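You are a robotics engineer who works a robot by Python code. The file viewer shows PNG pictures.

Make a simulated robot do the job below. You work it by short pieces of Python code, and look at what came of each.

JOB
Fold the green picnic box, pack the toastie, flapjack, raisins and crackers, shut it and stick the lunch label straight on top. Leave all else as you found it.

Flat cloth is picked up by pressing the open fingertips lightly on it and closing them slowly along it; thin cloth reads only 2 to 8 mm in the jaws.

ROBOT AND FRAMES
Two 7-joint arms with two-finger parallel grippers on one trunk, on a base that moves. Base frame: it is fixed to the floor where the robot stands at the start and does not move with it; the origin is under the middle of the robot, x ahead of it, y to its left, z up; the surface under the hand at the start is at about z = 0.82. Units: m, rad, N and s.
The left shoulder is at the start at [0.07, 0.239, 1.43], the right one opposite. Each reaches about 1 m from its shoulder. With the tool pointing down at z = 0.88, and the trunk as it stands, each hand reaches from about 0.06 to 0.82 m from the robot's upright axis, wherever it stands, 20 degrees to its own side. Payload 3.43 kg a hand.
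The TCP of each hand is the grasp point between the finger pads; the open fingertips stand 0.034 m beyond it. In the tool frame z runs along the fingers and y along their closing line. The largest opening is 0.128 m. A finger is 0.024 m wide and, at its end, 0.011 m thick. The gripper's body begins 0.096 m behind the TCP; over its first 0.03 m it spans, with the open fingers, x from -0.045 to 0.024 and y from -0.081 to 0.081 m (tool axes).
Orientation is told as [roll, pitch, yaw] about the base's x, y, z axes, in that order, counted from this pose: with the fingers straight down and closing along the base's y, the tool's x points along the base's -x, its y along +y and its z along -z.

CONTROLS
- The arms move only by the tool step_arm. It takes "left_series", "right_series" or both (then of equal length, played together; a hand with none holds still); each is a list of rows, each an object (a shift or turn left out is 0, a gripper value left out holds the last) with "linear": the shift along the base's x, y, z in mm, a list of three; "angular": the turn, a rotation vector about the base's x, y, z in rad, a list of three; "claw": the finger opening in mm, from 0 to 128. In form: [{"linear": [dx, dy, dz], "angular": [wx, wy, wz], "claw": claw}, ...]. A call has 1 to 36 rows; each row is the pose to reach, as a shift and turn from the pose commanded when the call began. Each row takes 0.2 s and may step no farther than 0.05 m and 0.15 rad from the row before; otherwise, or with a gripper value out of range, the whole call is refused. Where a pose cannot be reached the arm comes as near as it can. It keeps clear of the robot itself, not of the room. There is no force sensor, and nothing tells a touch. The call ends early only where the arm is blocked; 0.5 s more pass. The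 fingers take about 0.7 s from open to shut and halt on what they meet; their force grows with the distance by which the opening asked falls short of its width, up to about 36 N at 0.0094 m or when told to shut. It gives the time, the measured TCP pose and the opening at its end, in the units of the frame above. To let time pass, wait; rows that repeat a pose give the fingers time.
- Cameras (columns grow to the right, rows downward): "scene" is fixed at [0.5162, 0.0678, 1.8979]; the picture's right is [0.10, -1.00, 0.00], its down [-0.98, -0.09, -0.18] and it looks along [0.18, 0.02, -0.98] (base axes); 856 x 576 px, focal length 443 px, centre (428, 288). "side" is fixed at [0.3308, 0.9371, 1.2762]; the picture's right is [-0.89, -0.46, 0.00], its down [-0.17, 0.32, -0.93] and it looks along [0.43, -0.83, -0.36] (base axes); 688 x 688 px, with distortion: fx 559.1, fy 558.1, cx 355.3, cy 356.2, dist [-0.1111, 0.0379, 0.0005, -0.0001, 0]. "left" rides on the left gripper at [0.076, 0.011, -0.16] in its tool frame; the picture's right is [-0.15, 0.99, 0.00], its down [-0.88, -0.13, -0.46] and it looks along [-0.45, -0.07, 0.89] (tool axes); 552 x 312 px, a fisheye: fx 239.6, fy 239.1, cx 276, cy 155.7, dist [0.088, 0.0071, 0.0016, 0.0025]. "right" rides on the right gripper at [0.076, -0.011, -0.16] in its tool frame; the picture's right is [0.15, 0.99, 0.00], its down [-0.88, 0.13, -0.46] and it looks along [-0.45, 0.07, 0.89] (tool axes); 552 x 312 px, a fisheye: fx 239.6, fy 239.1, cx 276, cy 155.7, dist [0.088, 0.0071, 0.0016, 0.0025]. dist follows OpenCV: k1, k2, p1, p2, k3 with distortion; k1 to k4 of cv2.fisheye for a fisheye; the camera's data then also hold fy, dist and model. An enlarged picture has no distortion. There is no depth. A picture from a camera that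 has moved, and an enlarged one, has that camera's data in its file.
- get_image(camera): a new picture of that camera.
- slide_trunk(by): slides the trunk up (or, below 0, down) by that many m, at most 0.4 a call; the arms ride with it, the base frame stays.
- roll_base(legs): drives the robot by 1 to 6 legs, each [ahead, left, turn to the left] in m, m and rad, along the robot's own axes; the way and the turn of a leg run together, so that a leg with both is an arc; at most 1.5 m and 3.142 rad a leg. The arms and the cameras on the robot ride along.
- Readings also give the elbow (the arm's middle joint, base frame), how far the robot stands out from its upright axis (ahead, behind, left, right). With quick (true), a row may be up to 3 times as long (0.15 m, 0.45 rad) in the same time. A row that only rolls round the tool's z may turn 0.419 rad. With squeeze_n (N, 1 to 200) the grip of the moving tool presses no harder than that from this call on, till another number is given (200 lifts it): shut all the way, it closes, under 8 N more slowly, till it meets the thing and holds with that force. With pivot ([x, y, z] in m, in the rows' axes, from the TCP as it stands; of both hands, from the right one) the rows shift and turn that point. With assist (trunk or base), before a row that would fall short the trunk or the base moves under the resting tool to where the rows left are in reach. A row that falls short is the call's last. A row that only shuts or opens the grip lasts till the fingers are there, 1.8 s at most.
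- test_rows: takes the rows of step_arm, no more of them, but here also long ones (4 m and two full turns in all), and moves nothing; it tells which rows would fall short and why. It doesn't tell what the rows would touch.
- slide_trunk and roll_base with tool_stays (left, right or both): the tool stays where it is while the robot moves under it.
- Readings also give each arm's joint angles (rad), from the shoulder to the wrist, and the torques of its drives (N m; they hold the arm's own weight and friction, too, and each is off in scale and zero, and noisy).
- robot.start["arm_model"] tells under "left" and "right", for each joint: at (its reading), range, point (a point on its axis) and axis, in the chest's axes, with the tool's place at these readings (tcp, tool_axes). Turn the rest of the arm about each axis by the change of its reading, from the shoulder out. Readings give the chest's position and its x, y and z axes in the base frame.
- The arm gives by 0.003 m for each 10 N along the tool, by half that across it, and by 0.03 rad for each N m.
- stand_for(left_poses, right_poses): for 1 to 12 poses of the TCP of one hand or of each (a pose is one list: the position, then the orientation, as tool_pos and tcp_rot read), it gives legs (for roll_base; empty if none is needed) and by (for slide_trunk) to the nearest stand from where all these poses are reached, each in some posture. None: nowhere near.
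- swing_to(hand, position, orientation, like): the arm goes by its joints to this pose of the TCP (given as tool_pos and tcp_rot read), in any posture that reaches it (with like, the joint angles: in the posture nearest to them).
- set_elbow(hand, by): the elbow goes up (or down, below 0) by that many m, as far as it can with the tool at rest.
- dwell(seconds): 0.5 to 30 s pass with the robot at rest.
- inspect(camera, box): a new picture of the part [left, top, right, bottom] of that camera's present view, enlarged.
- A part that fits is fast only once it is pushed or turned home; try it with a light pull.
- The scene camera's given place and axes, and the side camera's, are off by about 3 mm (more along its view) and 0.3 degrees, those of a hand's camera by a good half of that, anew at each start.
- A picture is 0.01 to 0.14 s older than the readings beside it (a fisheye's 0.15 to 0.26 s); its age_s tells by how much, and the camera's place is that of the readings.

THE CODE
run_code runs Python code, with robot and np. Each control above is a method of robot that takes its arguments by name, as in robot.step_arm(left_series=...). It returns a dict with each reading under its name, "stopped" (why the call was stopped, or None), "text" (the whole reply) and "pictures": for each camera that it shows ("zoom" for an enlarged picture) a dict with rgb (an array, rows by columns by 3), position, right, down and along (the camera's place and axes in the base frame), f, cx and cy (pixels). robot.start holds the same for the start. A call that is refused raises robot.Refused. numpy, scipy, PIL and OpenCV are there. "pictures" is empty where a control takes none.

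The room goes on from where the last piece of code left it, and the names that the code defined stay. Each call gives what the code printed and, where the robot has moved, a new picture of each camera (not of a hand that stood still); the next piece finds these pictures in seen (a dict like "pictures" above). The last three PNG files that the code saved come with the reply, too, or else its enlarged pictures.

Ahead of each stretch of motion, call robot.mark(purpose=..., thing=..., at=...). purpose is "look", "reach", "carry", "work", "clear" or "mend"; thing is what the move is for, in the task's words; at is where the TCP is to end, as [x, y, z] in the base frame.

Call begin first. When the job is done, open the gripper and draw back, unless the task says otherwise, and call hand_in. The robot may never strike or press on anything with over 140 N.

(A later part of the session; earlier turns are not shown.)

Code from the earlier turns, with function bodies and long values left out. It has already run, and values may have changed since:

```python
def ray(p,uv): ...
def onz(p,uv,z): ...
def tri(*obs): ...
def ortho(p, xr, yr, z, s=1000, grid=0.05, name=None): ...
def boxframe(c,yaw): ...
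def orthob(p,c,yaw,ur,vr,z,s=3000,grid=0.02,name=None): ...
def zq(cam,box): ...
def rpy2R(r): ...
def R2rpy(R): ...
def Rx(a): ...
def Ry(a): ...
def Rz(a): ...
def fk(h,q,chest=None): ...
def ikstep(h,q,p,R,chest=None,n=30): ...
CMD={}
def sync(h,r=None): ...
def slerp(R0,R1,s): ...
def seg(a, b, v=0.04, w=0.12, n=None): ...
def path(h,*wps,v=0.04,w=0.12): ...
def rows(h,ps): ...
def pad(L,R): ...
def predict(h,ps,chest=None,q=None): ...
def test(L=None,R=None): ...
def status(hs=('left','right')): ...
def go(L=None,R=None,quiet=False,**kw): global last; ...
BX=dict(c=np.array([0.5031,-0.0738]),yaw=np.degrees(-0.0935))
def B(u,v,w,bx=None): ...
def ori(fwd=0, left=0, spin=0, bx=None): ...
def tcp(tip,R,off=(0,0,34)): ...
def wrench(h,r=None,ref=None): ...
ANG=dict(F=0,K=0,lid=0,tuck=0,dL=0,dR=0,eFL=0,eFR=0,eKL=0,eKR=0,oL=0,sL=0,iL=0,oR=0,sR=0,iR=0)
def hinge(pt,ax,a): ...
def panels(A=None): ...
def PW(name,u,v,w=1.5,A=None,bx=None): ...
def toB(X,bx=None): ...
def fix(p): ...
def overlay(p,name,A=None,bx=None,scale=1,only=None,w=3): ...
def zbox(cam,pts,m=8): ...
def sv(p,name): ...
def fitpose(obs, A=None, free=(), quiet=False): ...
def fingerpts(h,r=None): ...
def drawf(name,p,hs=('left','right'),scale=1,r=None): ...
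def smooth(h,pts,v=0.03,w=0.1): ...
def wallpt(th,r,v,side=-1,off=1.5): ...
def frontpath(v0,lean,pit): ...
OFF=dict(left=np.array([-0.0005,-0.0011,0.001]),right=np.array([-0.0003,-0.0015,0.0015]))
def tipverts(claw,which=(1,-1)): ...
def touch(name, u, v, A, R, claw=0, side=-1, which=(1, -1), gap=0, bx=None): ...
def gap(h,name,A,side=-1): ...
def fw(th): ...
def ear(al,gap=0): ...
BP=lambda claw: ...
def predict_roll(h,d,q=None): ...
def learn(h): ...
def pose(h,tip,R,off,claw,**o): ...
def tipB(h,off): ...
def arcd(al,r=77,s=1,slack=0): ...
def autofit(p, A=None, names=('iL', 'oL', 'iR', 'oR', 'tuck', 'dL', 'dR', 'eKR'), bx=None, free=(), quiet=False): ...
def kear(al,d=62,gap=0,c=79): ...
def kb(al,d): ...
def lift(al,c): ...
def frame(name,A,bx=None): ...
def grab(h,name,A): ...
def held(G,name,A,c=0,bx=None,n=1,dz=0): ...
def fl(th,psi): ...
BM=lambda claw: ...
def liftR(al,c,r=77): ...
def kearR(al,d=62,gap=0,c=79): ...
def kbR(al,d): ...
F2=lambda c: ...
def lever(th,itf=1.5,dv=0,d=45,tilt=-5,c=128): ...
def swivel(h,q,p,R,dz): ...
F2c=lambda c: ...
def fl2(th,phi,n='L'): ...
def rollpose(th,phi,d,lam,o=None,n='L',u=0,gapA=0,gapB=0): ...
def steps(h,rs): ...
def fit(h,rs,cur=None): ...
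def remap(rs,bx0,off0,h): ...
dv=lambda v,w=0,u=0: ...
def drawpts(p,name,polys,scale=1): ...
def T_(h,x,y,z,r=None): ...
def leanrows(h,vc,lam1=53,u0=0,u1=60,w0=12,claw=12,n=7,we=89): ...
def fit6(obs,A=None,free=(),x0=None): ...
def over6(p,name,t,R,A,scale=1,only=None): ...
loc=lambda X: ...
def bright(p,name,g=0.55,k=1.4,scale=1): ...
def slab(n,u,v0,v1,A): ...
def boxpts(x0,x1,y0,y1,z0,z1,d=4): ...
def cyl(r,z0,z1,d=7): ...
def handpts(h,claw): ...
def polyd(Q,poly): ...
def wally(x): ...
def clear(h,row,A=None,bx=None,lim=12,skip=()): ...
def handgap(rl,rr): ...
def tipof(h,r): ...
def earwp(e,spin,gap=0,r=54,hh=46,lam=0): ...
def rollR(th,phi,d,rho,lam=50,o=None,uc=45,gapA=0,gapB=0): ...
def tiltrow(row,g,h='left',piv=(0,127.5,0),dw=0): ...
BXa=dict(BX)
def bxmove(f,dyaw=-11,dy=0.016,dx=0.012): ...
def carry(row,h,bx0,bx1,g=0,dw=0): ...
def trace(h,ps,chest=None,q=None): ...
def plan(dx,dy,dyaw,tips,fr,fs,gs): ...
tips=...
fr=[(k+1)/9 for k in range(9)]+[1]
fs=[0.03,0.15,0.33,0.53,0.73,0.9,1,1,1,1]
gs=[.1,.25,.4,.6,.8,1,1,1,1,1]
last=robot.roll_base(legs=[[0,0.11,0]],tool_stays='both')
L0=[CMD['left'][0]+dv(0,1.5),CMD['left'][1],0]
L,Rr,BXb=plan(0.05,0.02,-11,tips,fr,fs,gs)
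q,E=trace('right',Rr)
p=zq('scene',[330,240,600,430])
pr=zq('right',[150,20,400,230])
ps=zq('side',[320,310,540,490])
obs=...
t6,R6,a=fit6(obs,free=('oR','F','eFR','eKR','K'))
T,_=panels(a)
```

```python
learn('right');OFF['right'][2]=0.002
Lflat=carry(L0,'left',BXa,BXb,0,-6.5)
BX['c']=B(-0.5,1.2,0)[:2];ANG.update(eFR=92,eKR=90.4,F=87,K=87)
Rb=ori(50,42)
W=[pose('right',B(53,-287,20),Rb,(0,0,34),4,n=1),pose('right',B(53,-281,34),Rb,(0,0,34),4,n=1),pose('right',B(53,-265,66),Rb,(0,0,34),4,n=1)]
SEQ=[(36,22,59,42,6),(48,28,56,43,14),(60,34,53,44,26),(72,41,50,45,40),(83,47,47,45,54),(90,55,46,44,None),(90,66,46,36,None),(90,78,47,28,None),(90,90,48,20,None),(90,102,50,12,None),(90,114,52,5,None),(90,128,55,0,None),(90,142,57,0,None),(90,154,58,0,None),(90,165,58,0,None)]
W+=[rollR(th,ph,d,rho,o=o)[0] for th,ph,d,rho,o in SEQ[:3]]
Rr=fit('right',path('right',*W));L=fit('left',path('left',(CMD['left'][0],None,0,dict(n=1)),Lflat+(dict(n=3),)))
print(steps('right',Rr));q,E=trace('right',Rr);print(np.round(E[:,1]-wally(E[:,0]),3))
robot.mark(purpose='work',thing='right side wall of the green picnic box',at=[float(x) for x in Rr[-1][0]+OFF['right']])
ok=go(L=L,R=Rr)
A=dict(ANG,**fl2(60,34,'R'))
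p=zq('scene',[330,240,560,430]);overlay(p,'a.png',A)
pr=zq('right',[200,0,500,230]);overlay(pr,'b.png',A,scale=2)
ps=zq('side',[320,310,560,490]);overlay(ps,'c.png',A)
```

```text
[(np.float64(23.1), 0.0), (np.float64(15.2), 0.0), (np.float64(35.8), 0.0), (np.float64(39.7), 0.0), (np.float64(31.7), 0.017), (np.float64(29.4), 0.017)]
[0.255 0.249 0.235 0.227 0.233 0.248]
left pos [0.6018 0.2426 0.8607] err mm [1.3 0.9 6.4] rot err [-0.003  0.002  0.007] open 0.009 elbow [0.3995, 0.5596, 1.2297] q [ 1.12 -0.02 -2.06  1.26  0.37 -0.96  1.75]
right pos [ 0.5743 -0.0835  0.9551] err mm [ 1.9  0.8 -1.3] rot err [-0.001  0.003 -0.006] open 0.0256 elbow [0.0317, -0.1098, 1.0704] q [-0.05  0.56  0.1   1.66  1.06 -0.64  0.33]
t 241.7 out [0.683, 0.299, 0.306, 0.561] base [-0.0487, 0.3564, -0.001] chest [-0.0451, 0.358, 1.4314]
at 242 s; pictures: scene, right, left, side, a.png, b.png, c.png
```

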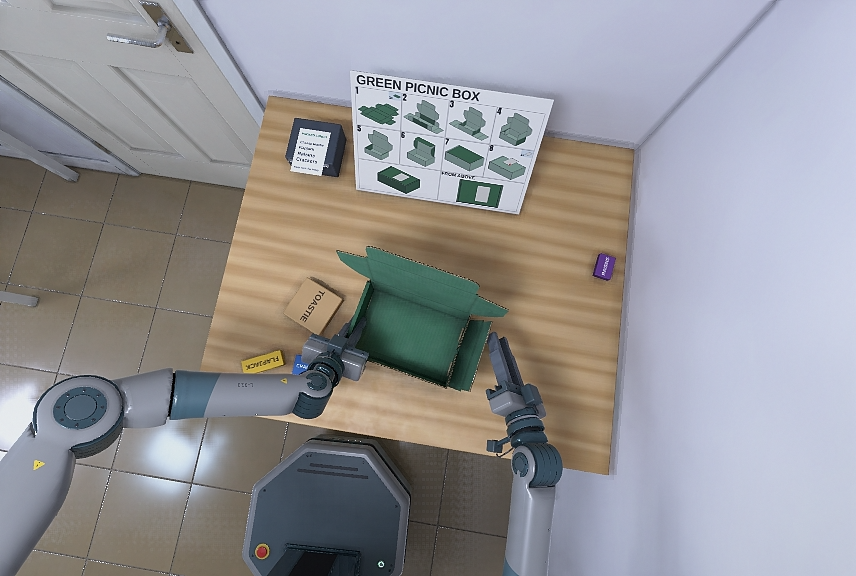

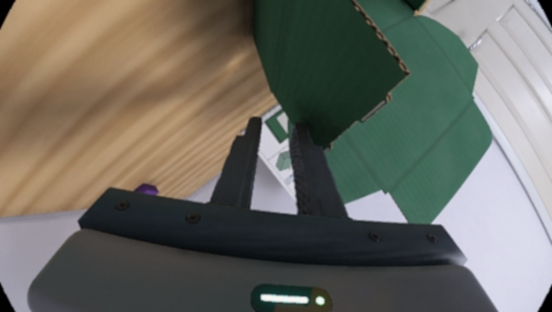

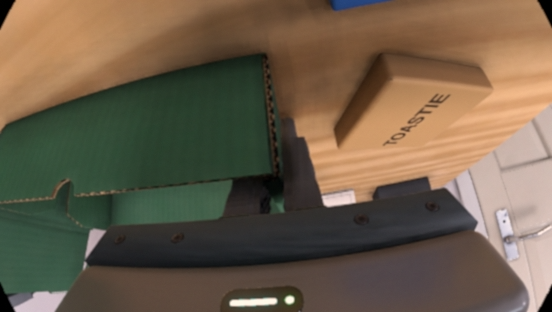

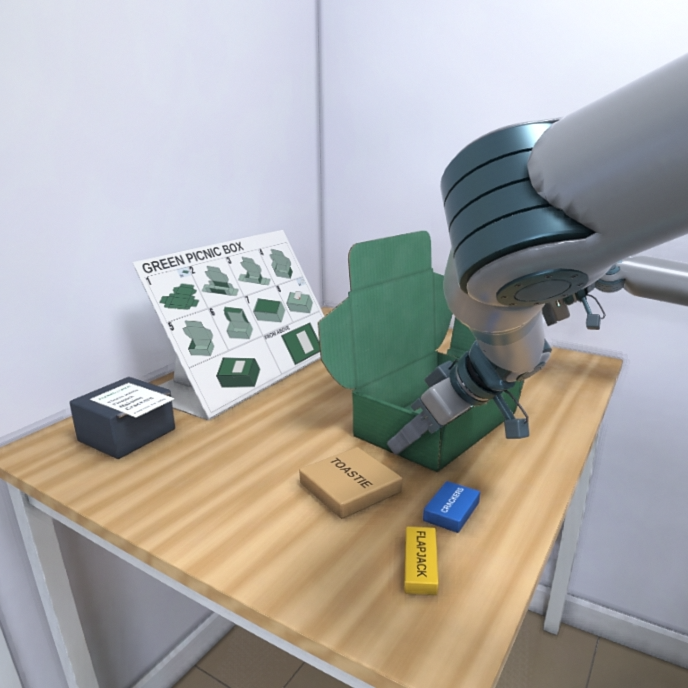

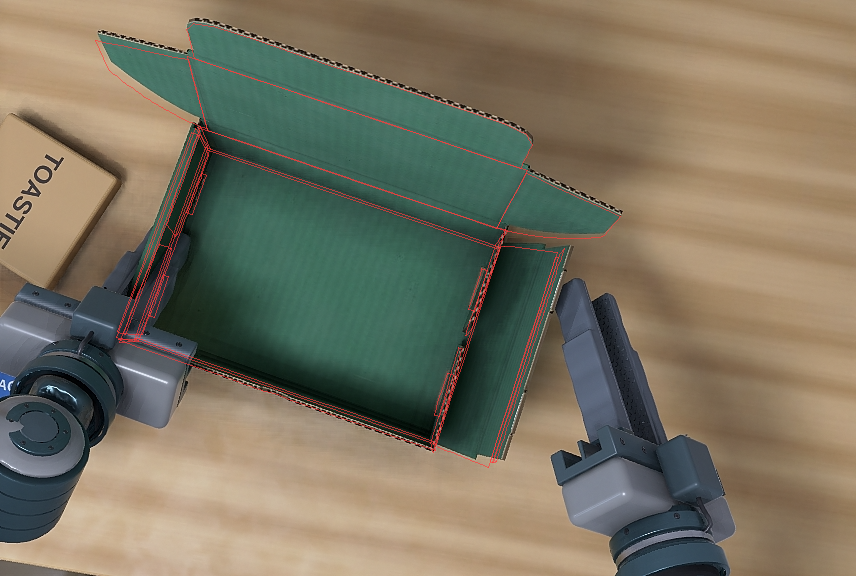

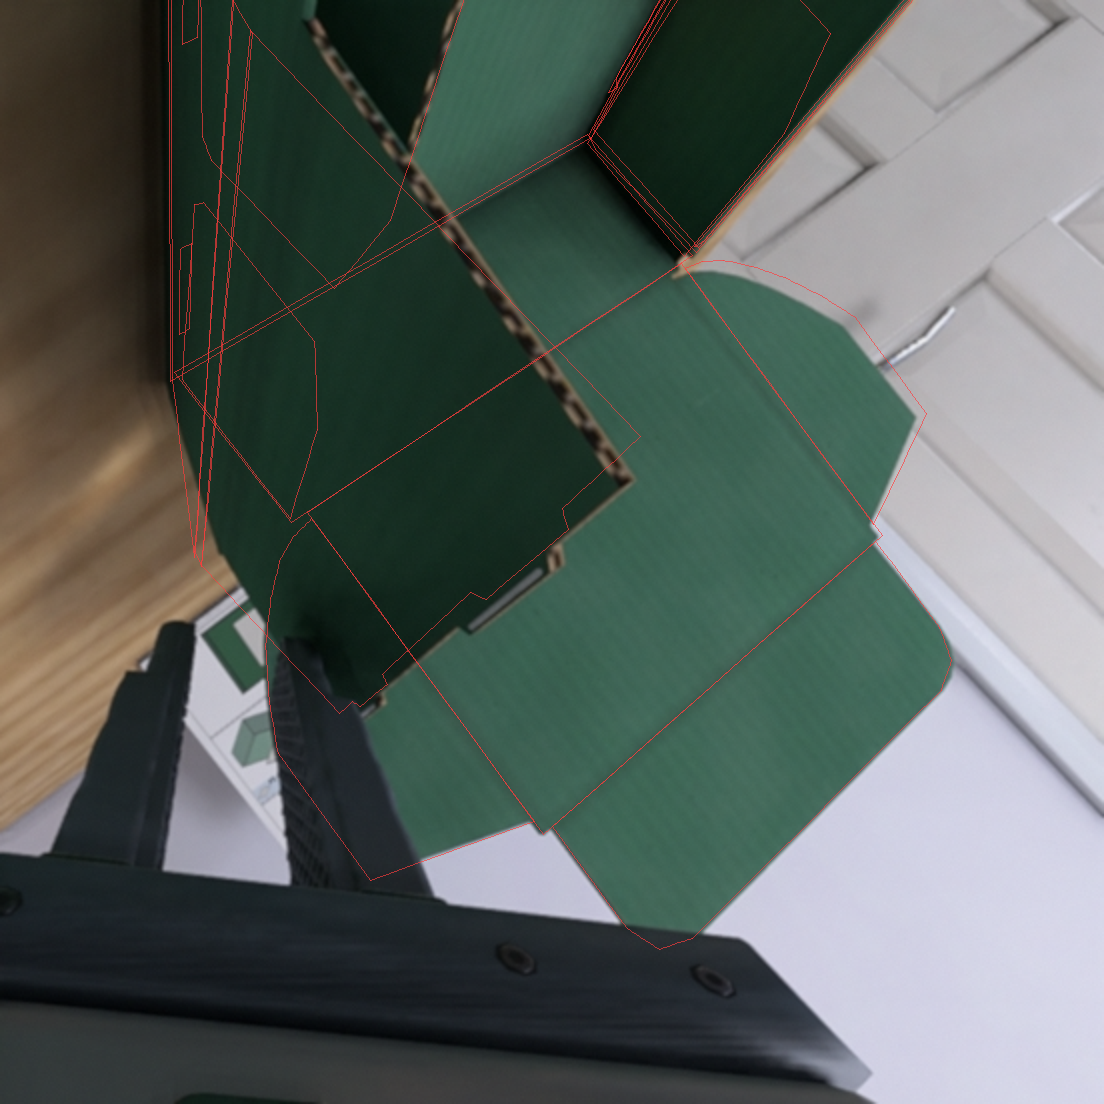

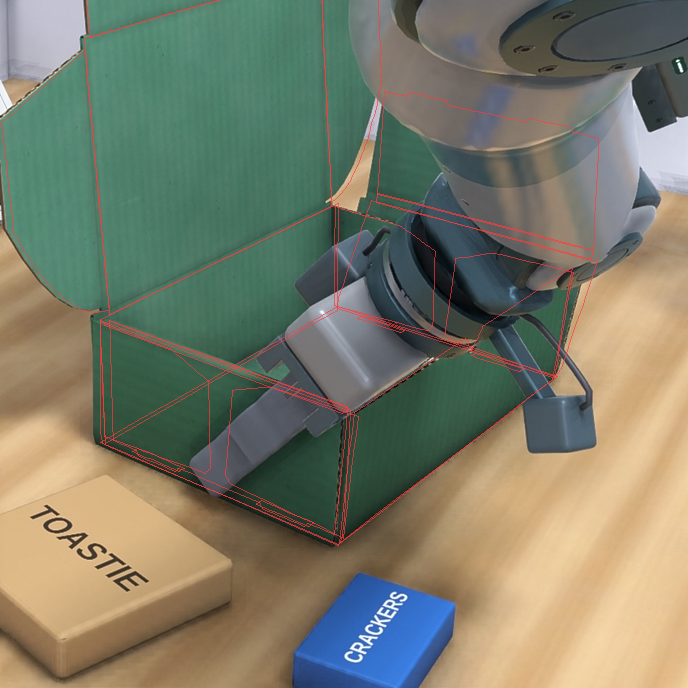

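```python
obs=[(pr,'iR',-76,-287.3,1.5,626/2,482/2),(pr,'iR',-79,-211.2,1.5,314/2,22/2),(pr,'iR',-28,-287.3,1.5,460/2,628/2),(pr,'base',81,-126,0,168/2,383/2),(p,'iR',76,-287.3,1.5,571,247),(p,'iR',-76,-287.3,1.5,503,460),(p,'oR',-83,-204.7,3,476,458),
 (ps,'oL',83,204.7,0,92,313),(ps,'oL',-81,126,0,340,545),(ps,'oL',81,126,0,96,444),(ps,'K',160,-123.2,3,334,206),(p,'F',-160,-123.2,1.5,433,449)]
bx,a=fitpose(obs,A=dict(ANG,**fl2(66,18,'R')),free=('oR','iR'))
BX.update(bx);learn('right')
print(gap('right','iR',a))
SEQ=[(78,27,46,45,42),(87,36,44,45,56),(90,48,44,45,None),(90,62,45,37,None),(90,76,46,29,None),(90,90,48,21,None),(90,102,50,13,None),(90,114,52,5,None),(90,128,55,0,None),(90,142,57,0,None),(90,154,58,0,None),(90,165,58,0,None)]
Q_=[]
for th,ph,d,rho,o in SEQ:
    wp,g=rollR(th,ph,d,rho,o=o,gapB=0.8);Q_.append(wp)
    print(th,ph,'o',wp[2],'gB %.1f'%g,tipof('right',wp),clear('right',wp,dict(ANG,**fl2(th,ph,'R')),lim=6,skip=('eFR','eKR')),handgap(CMD['left'],wp))
Rr=fit('right',path('right',*Q_));print(len(Rr));test(None,Rr)
```

```text
{'c': array([0.5963, 0.1183]), 'yaw': np.float64(-13.305185613928868)} {'oR': np.float64(67.9), 'iR': np.float64(7.5)} res [1.2 2.8 1.2 2.  0.6 0.9 1.6 4.9 4.1 0.8 2.2 1.9]
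(np.float64(1.1), array([  43.2, -261.4,   -3.6]))
78 27 o 42 gB 999.0 [  53.  -157.7  118.5] {'f+/iR': 0.0} 216
87 36 o 56 gB 999.0 [  53.  -134.6  108.3] {'f+/iR': 0.2} 190
90 48 o 48.5 gB 1.0 [  53.  -116.7  103.3] {'f+/iR': 0.4, 'f-/oR': 1.1, 'f-/sR': 1.3} 175
90 62 o 52.75 gB 0.9 [  53.  -111.8   97.3] {'f+/iR': 0.2, 'f-/oR': 1.0, 'f-/sR': 4.5} 157
90 76 o 55.0 gB 0.9 [  53.  -108.    90.6] {'f+/iR': -0.0, 'f-/oR': 1.1} 139
90 90 o 56.25 gB 0.8 [  53.  -104.7   83.1] {'f+/iR': -0.2, 'f-/oR': 1.1} 122
90 102 o 56.0 gB 1.0 [  53.  -102.9   76.6] {'f+/iR': -0.2, 'f-/oR': 1.4} 106
90 114 o 54.25 gB 1.0 [  53.  -102.1   69.6] {'f+/iR': -0.3, 'f-/oR': 1.4, 'f-/sR': 3.9} 92
90 128 o 51.0 gB 1.0 [  53.  -103.    58.5] {'f+/iR': -0.4, 'f-/oR': 1.4, 'f-/sR': 2.2} 84
90 142 o 43.75 gB 0.9 [  53.  -106.5   46.2] {'f+/iR': -0.4, 'f-/oR': 1.3, 'f-/sR': 2.2} 88
90 154 o 35.0 gB 1.0 [  53.  -111.    37.7] {'f+/iR': -0.3, 'f-/oR': 1.4, 'f-/sR': 2.5} 92
90 165 o 25.0 gB 0.9 [  53.  -115.9   32.5] {'f+/iR': -0.1, 'f-/oR': 1.3, 'f-/sR': 2.5} 97
12
n rows 12 every row is in reach
right pred q [ 0.07  0.25 -0.09  1.64 -0.08 -0.87  0.44] err 0.0001 elbow end [0.0809 0.0138 1.019 ] y range -0.096 0.019
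at 242 s; pictures: scene, side
```

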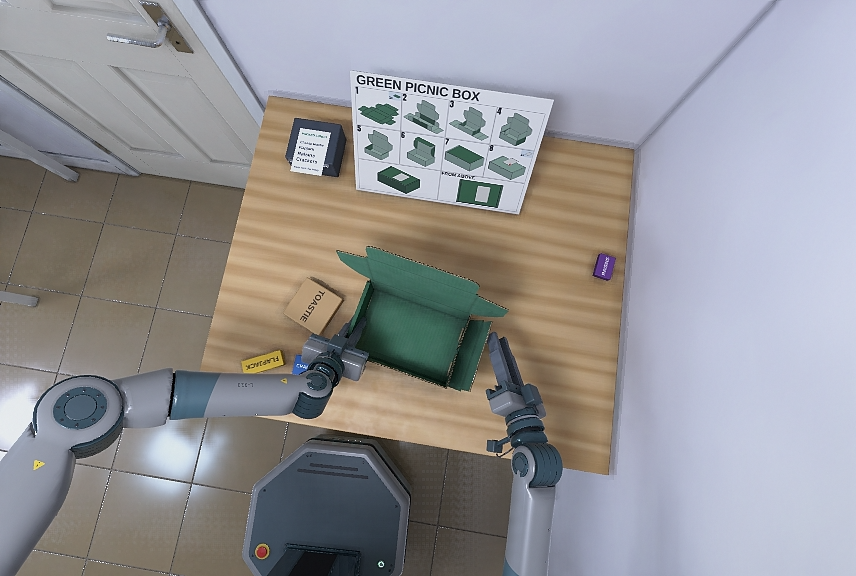

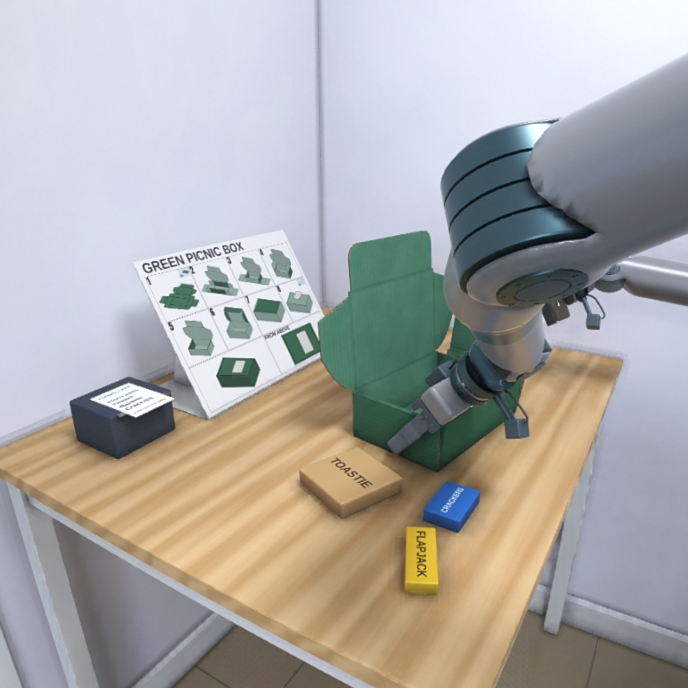

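```python
o2=[o for o in obs if o[0] is not pr]+[(p,'base',80.2,-123.2,3,499,246),(p,'oL',83,204.7,0,195,123)]
t6,R6,a6=fit6(o2,A=a,free=('oR','iR'))
bx,a=fitpose(o2,A=a,free=('oR','iR'))
print(toB(T_('left',0,0,34),bx))
```

```text
[596.3 118.2 820.1   0.8   0.3 -13.4  69.5   6.3] ('oR', 'iR') res [0.9 0.3 1.  3.  4.2 0.9 1.4 3.  1.9 1.4]
{'c': array([0.5967, 0.1171]), 'yaw': np.float64(-13.450210291615925)} {'oR': np.float64(69.4), 'iR': np.float64(5.5)} res [0.8 0.3 0.9 4.3 4.3 0.4 2.8 2.8 0.7 1.2]
[ -2.2095 123.1712  14.9612]
at 242 s; pictures: none, as the robot has not moved
```

```python
BX.update(bx);BX['c']=B(-1.0,0.5,0)[:2]
SEQ[1]=(87,36,44,45,51);SEQ[2]=(90,48,44,45,52)
Q_=[rollR(th,ph,d,rho,o=o,gapB=0.8)[0] for th,ph,d,rho,o in SEQ]
Rr=fit('right',path('right',*Q_[:7]));print(len(Rr))
robot.mark(purpose='work',thing='right side wall and inner wall of the green picnic box',at=[float(x) for x in Rr[-1][0]+OFF['right']])
ref4=last
ok=go(R=Rr);status(['left'])
A=dict(ANG,**fl2(90,102,'R'))
p=zq('scene',[400,290,520,400]);overlay(p,'a.png',A)
pr=zq('right',[200,20,420,230]);overlay(pr,'b.png',A,scale=2)
print(gap('right','iR',A),toB(T_('right',12,-last['right_opening']*500,34)))
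```

```text
7
right pos [0.5963 0.0071 0.9208] err mm [1.3 1.2 1.8] rot err [-0.001 -0.001  0.002] open 0.0566 elbow [0.0758, -0.0025, 1.0252] q [ 0.05  0.3  -0.04  1.77  0.17 -0.91  0.46]
t 243.8 out [0.686, 0.299, 0.307, 0.431] base [-0.0487, 0.3565, -0.001] chest [-0.0439, 0.3577, 1.4311]
left pos [0.601  0.2436 0.8591] err mm [0.5 1.9 4.8] rot err [-0.005  0.004  0.003] open 0.009 elbow [0.3988, 0.5573, 1.2298] q [ 1.12 -0.03 -2.06  1.25  0.38 -0.96  1.75]
t 243.8 out [0.686, 0.299, 0.307, 0.431] base [-0.0487, 0.3565, -0.001] chest [-0.0439, 0.3577, 1.4311]
(np.float64(-25.3), array([  44.4, -199.1,   22.8])) [  44.6546 -128.15     64.4216]
at 244 s; pictures: scene, right, side, a.png, b.png
```

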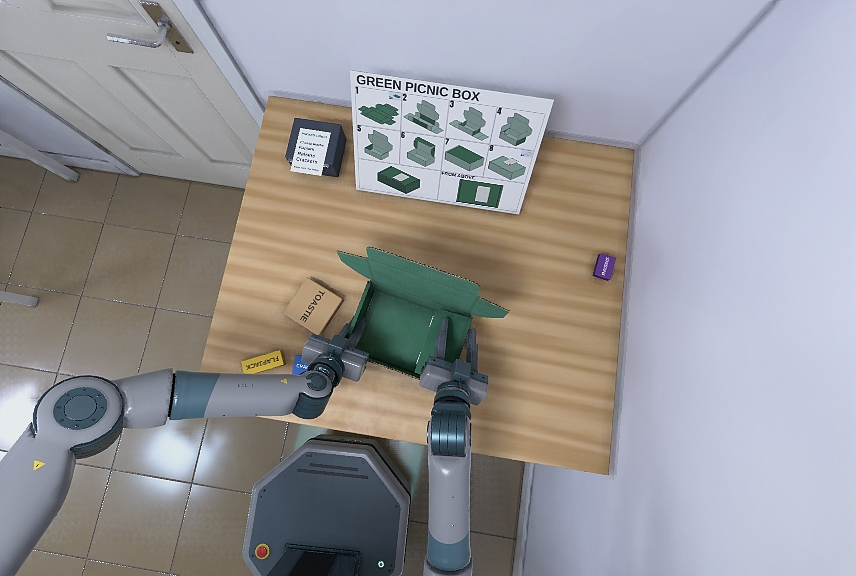

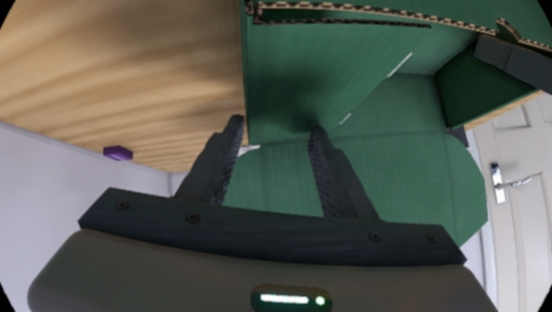

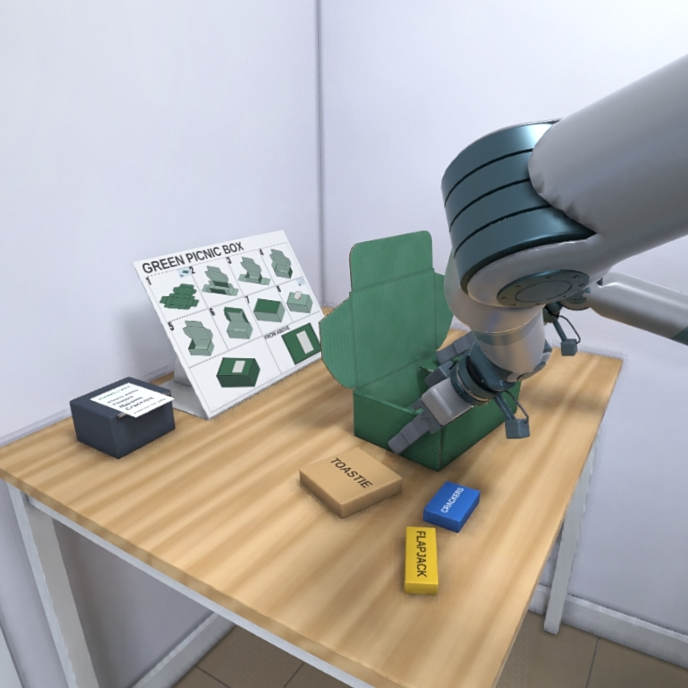

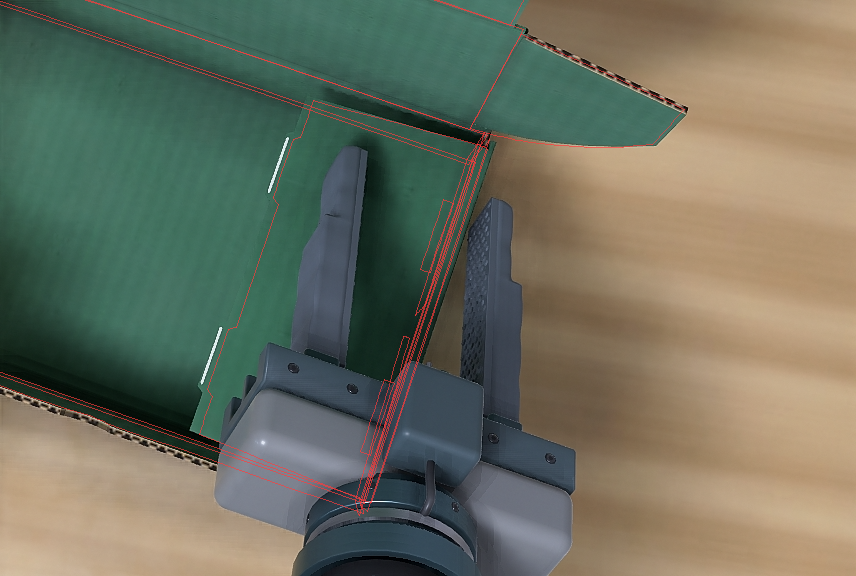

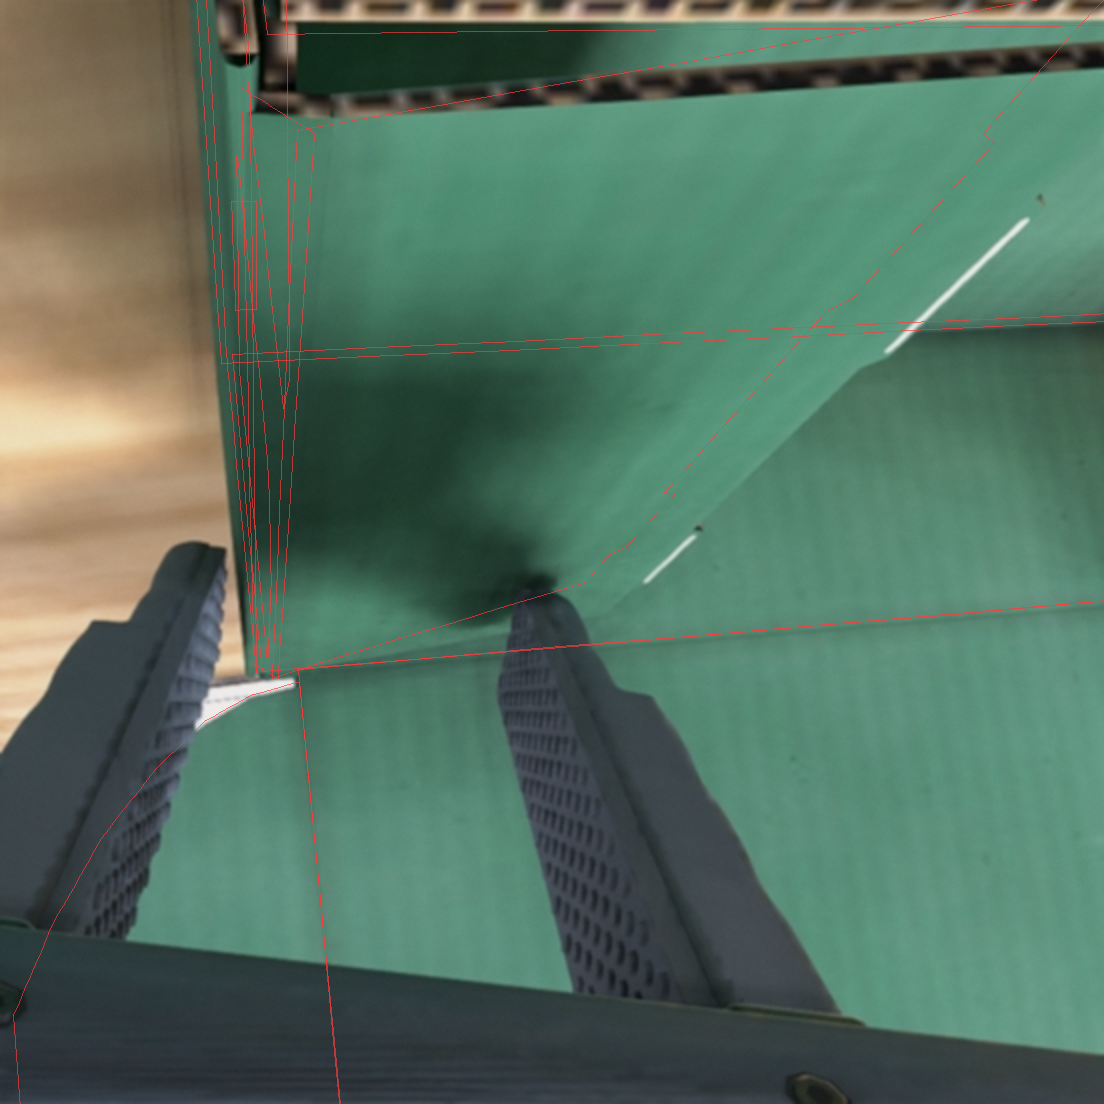

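```python
OFF['right']=np.array([0.0013,0.0012,0.0005])
Q_=[rollR(th,ph,d,rho,o=o,gapB=0.8)[0] for th,ph,d,rho,o in SEQ]
Rr=fit('right',path('right',*Q_[7:]));print(len(Rr))
robot.mark(purpose='work',thing='right inner wall of the green picnic box',at=[float(x) for x in Rr[-1][0]+OFF['right']])
ok=go(R=Rr);status(['left'])
A=dict(ANG,**fl2(90,165,'R'))
p=zq('scene',[400,290,520,400]);overlay(p,'a.png',A)
pr=zq('right',[220,40,360,200]);overlay(pr,'b.png',A,scale=2,only=('oR','sR','iR','F'))
o=last['right_opening']*500
print(toB(T_('right',12,o,34)),toB(T_('right',12,-o,34)),toB(T_('right',24,0,-96)),wrench('right',ref=ref4))
```

```text
5
right pos [0.5959 0.0006 0.8798] err mm [2.2 3.  6.1] rot err [-0.    -0.012  0.006] open 0.0256 elbow [0.0785, 0.0158, 1.0205] q [ 0.06  0.25 -0.09  1.66 -0.08 -0.87  0.44]
t 245.6 out [0.683, 0.299, 0.307, 0.41] base [-0.0487, 0.3566, 0.001] chest [-0.0448, 0.3588, 1.4315]
left pos [0.6013 0.244  0.8601] err mm [0.8 2.3 5.8] rot err [-0.004 -0.     0.006] open 0.009 elbow [0.3996, 0.5559, 1.2283] q [ 1.11 -0.03 -2.06  1.25  0.37 -0.96  1.75]
t 245.6 out [0.683, 0.299, 0.307, 0.41] base [-0.0487, 0.3566, 0.001] chest [-0.0448, 0.3588, 1.4315]
[  45.9677 -100.9931   29.1951] [  46.1173 -126.5926   29.1302] [ -62.0902 -114.6103  102.3108] [  5.992    3.9989 -12.1796]
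at 246 s; pictures: scene, right, side, a.png, b.png
```

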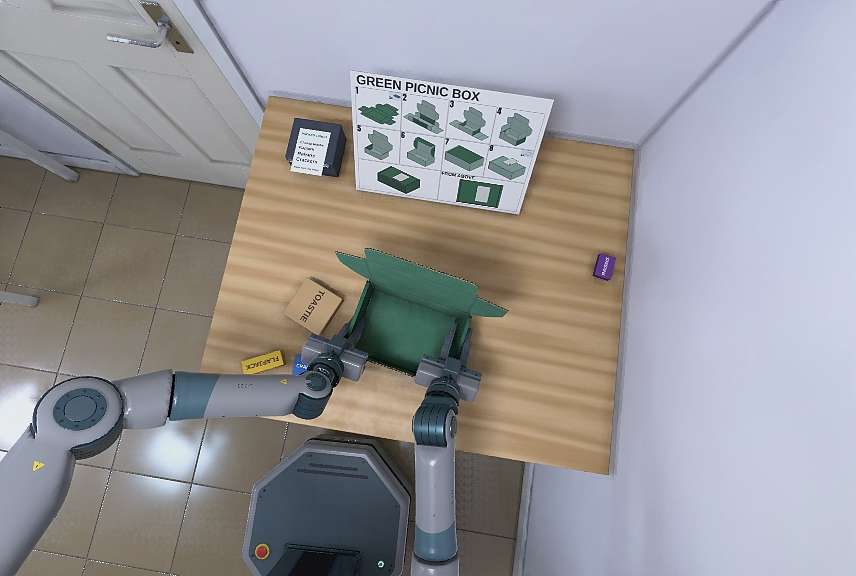

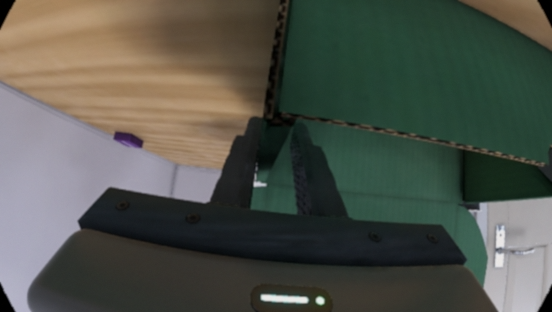

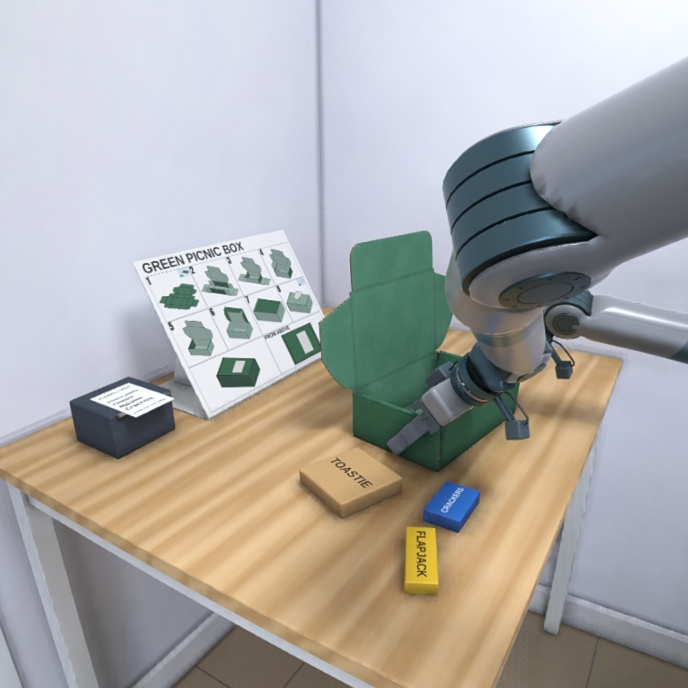

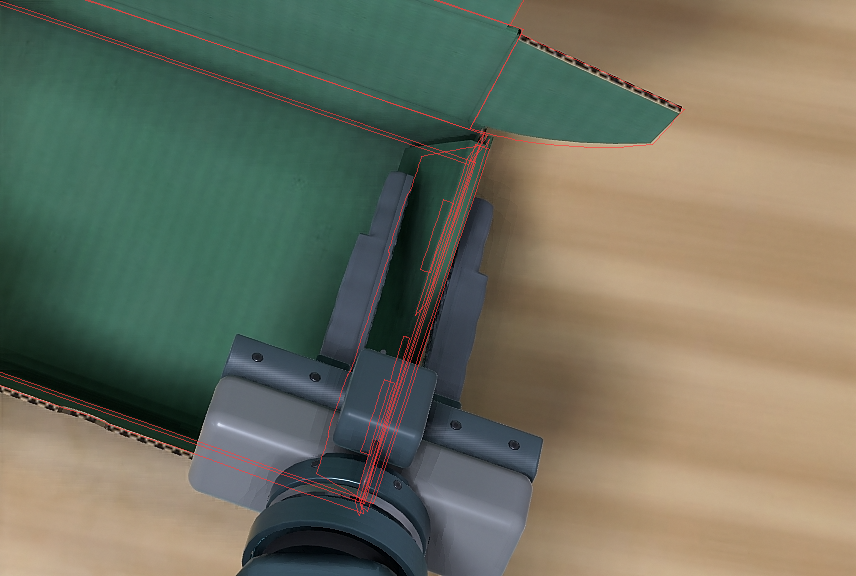

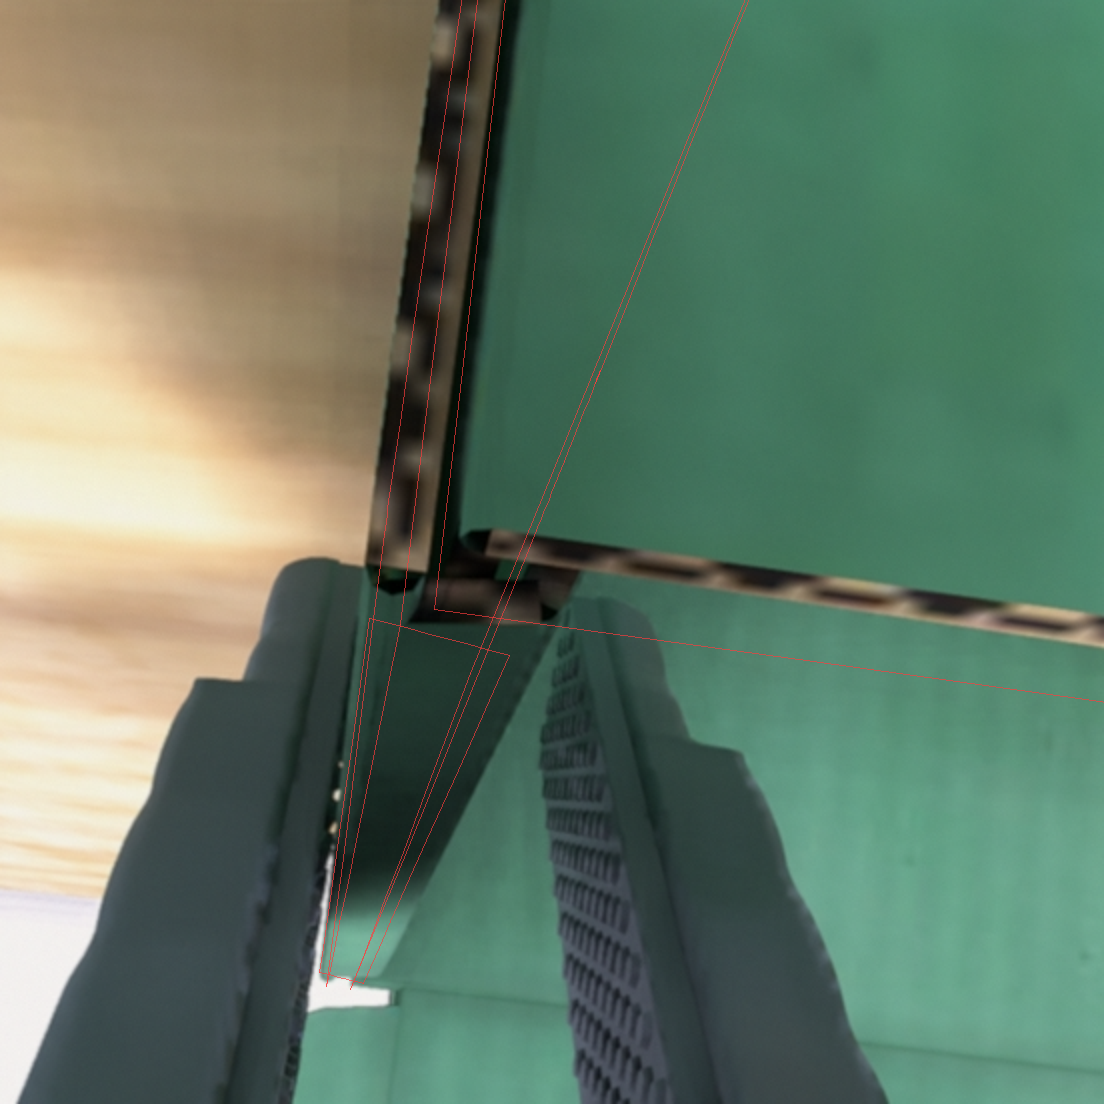

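```python
p0=CMD['right'][0].copy()
Rr=path('right',(p0+dv(-3.3,0.5),None,19.5,dict(n=1)),(p0+dv(-6.3,1.5),None,13,dict(n=1)),(p0+dv(-9,2),None,6,dict(n=1)),(p0+dv(-9.3,2),None,0,dict(n=1)))
robot.mark(purpose='work',thing='right inner wall and its tabs',at=[float(x) for x in Rr[-1][0]+OFF['right']+[0,0,0.003]])
ok=go(R=Rr);status(['left'])
p=zq('scene',[435,310,485,345]);bright(p,'a.png',g=0.7,k=1.2)
pr=zq('right',[245,90,315,160]);bright(pr,'b.png',g=0.6,k=1.3)
o=last['right_opening']*500
print(toB(T_('right',12,o,34)),toB(T_('right',12,-o,34)),toB(T_('right',24,0,-96)),wrench('right',ref=ref4))
pl=zq('left',[0,150,200,260]);bright(pl,'c.png',g=0.6,k=1.3)
```

```text
right pos [ 0.5922 -0.0066  0.8811] err mm [0.6 4.8 5.4] rot err [ 0.021 -0.013 -0.002] open 0.0139 elbow [0.0752, 0.0065, 1.0213] q [ 0.05  0.27 -0.08  1.67 -0.04 -0.87  0.44]
t 247.5 out [0.682, 0.299, 0.307, 0.417] base [-0.0487, 0.3564, -0.001] chest [-0.0452, 0.3587, 1.4315]
left pos [0.6005 0.2423 0.8597] err mm [0.  0.6 5.4] rot err [-0.005 -0.001  0.001] open 0.0089 elbow [0.3988, 0.5562, 1.2281] q [ 1.11 -0.03 -2.06  1.25  0.37 -0.96  1.75]
t 247.5 out [0.682, 0.299, 0.307, 0.417] base [-0.0487, 0.3564, -0.001] chest [-0.0452, 0.3587, 1.4315]
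[  44.0172 -114.2143   30.5614] [  43.9964 -128.1106   30.2426] [ -63.8609 -122.6875  103.9291] [  4.7223   0.4317 -10.6677]
at 248 s; pictures: scene, right, side, a.png, b.png, c.png
```

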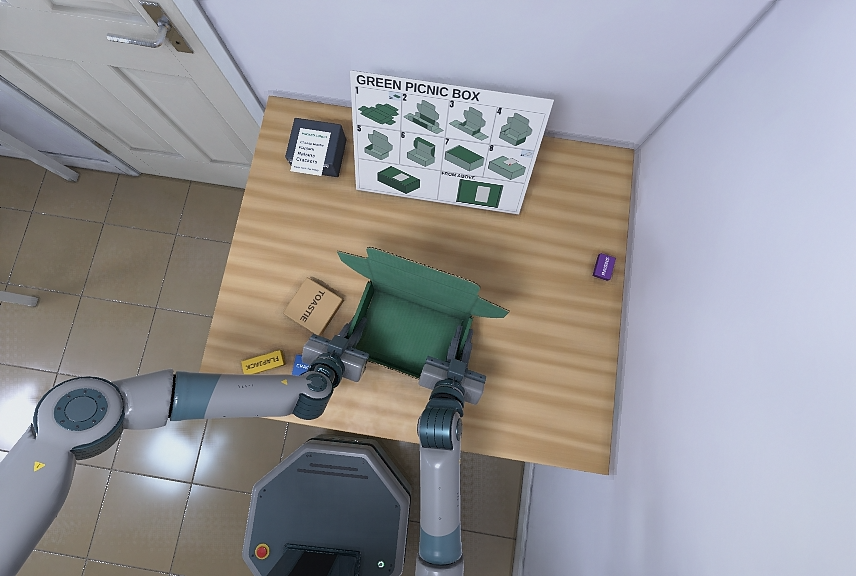

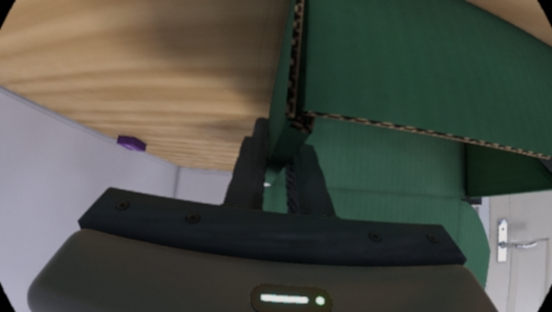

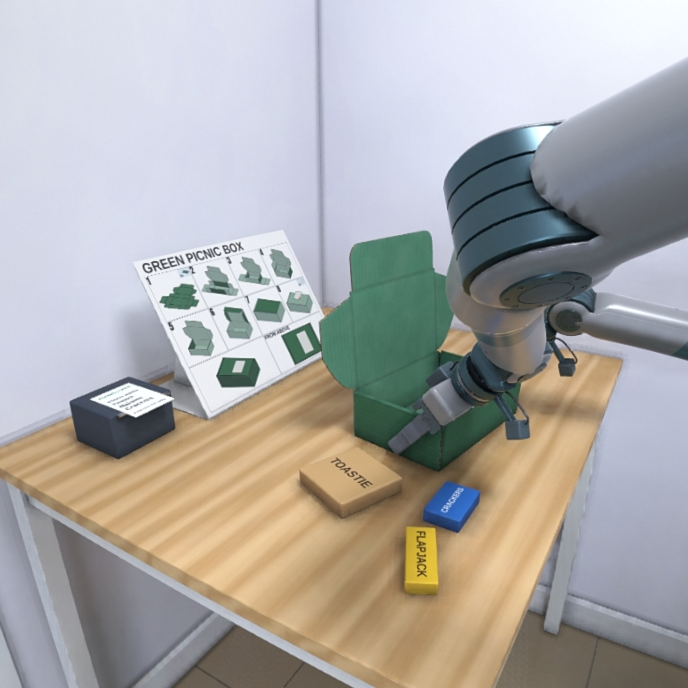

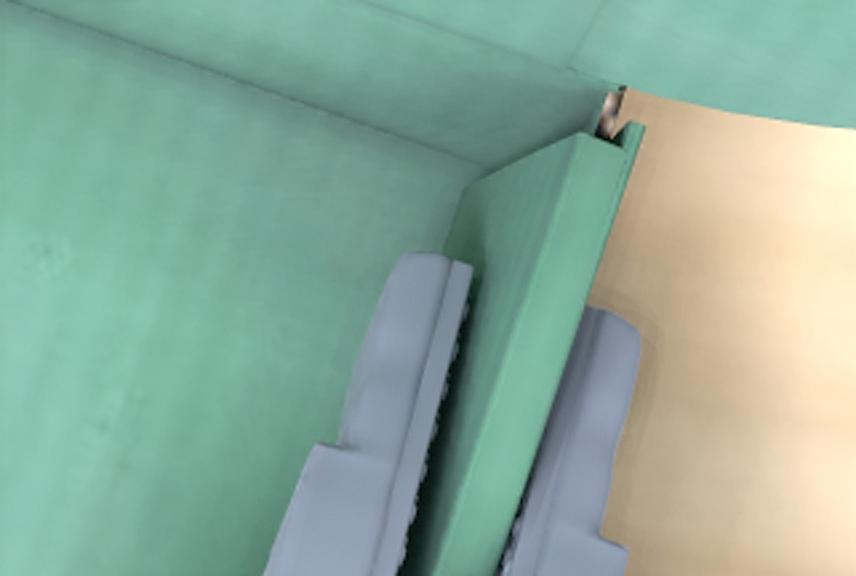

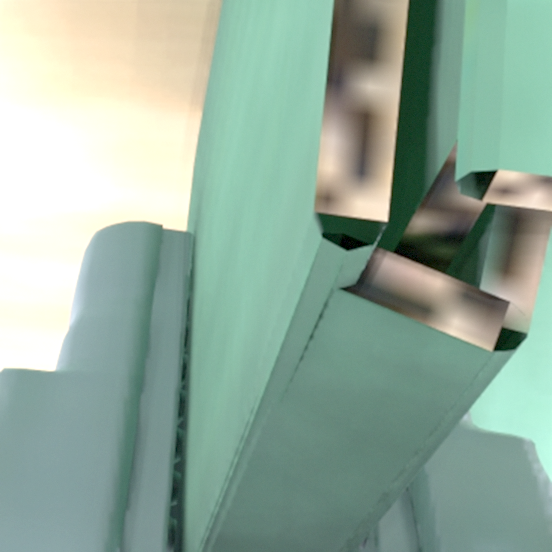

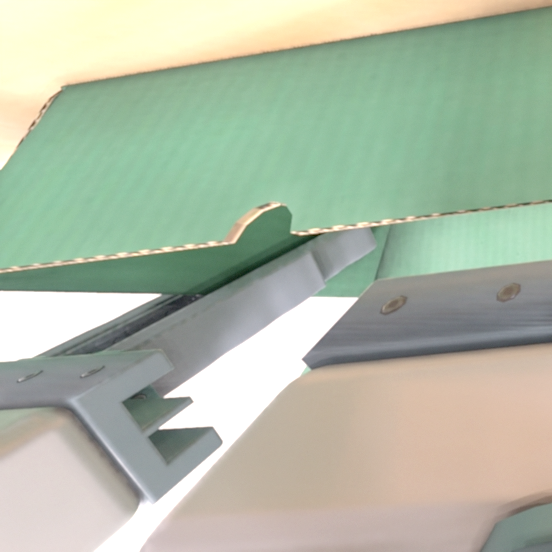

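```python
OFF['right']=np.array([0.0013,0.0010,0.0])
R50=ori(50)
def edgepose(v,we,claw,u=-63,n=1,R=None): return pose('right',B(u,v,we),R50 if R is None else R,(24,0,-96),claw,n=n)
Rr=path('right',edgepose(-119,102,20.5),edgepose(-118.6,89.5,20.5),edgepose(-121.3,89.5,12),edgepose(-123.2,90,0),edgepose(-123.2,90,0))
print(steps('right',Rr))
robot.mark(purpose='work',thing='right inner wall and its tabs',at=[float(x) for x in Rr[-1][0]+OFF['right']])
ok=go(R=Rr);status(['left'])
p=zq('scene',[435,310,485,345]);bright(p,'a.png',g=0.7,k=1.2)
pr=zq('right',[245,110,335,200]);bright(pr,'b.png',g=0.6,k=1.3)
o=last['right_opening']*500
print(toB(T_('right',12,o,34)),toB(T_('right',12,-o,34)),toB(T_('right',24,0,-96)),wrench('right',ref=ref4))
```

```text
[(np.float64(7.0), 0.0), (np.float64(12.5), 0.0), (np.float64(2.7), 0.0), (np.float64(2.0), 0.0), (np.float64(0.0), 0.0)]
right pos [ 0.5925 -0.0073  0.8735] err mm [1.4 1.7 7. ] rot err [-0.003 -0.01   0.001] open 0.0089 elbow [0.0765, 0.0154, 1.0186] q [ 0.06  0.26 -0.08  1.65 -0.08 -0.85  0.44]
t 248.9 out [0.681, 0.299, 0.307, 0.415] base [-0.0487, 0.3565, -0.001] chest [-0.0464, 0.3584, 1.4307]
left pos [0.5997 0.2426 0.8597] err mm [-0.8  0.9  5.4] rot err [-0.005  0.     0.004] open 0.009 elbow [0.3953, 0.5555, 1.2279] q [ 1.11 -0.03 -2.06  1.25  0.37 -0.96  1.75]
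t 248.9 out [0.681, 0.299, 0.307, 0.415] base [-0.0487, 0.3565, -0.001] chest [-0.0464, 0.3584, 1.4307]
[  44.5388 -118.0058   22.841 ] [  44.5475 -126.9058   22.8466] [ -63.519  -122.5149   96.1007] [  7.6766   6.3931 -16.3618]
at 249 s; pictures: scene, right, side, a.png, b.png
```

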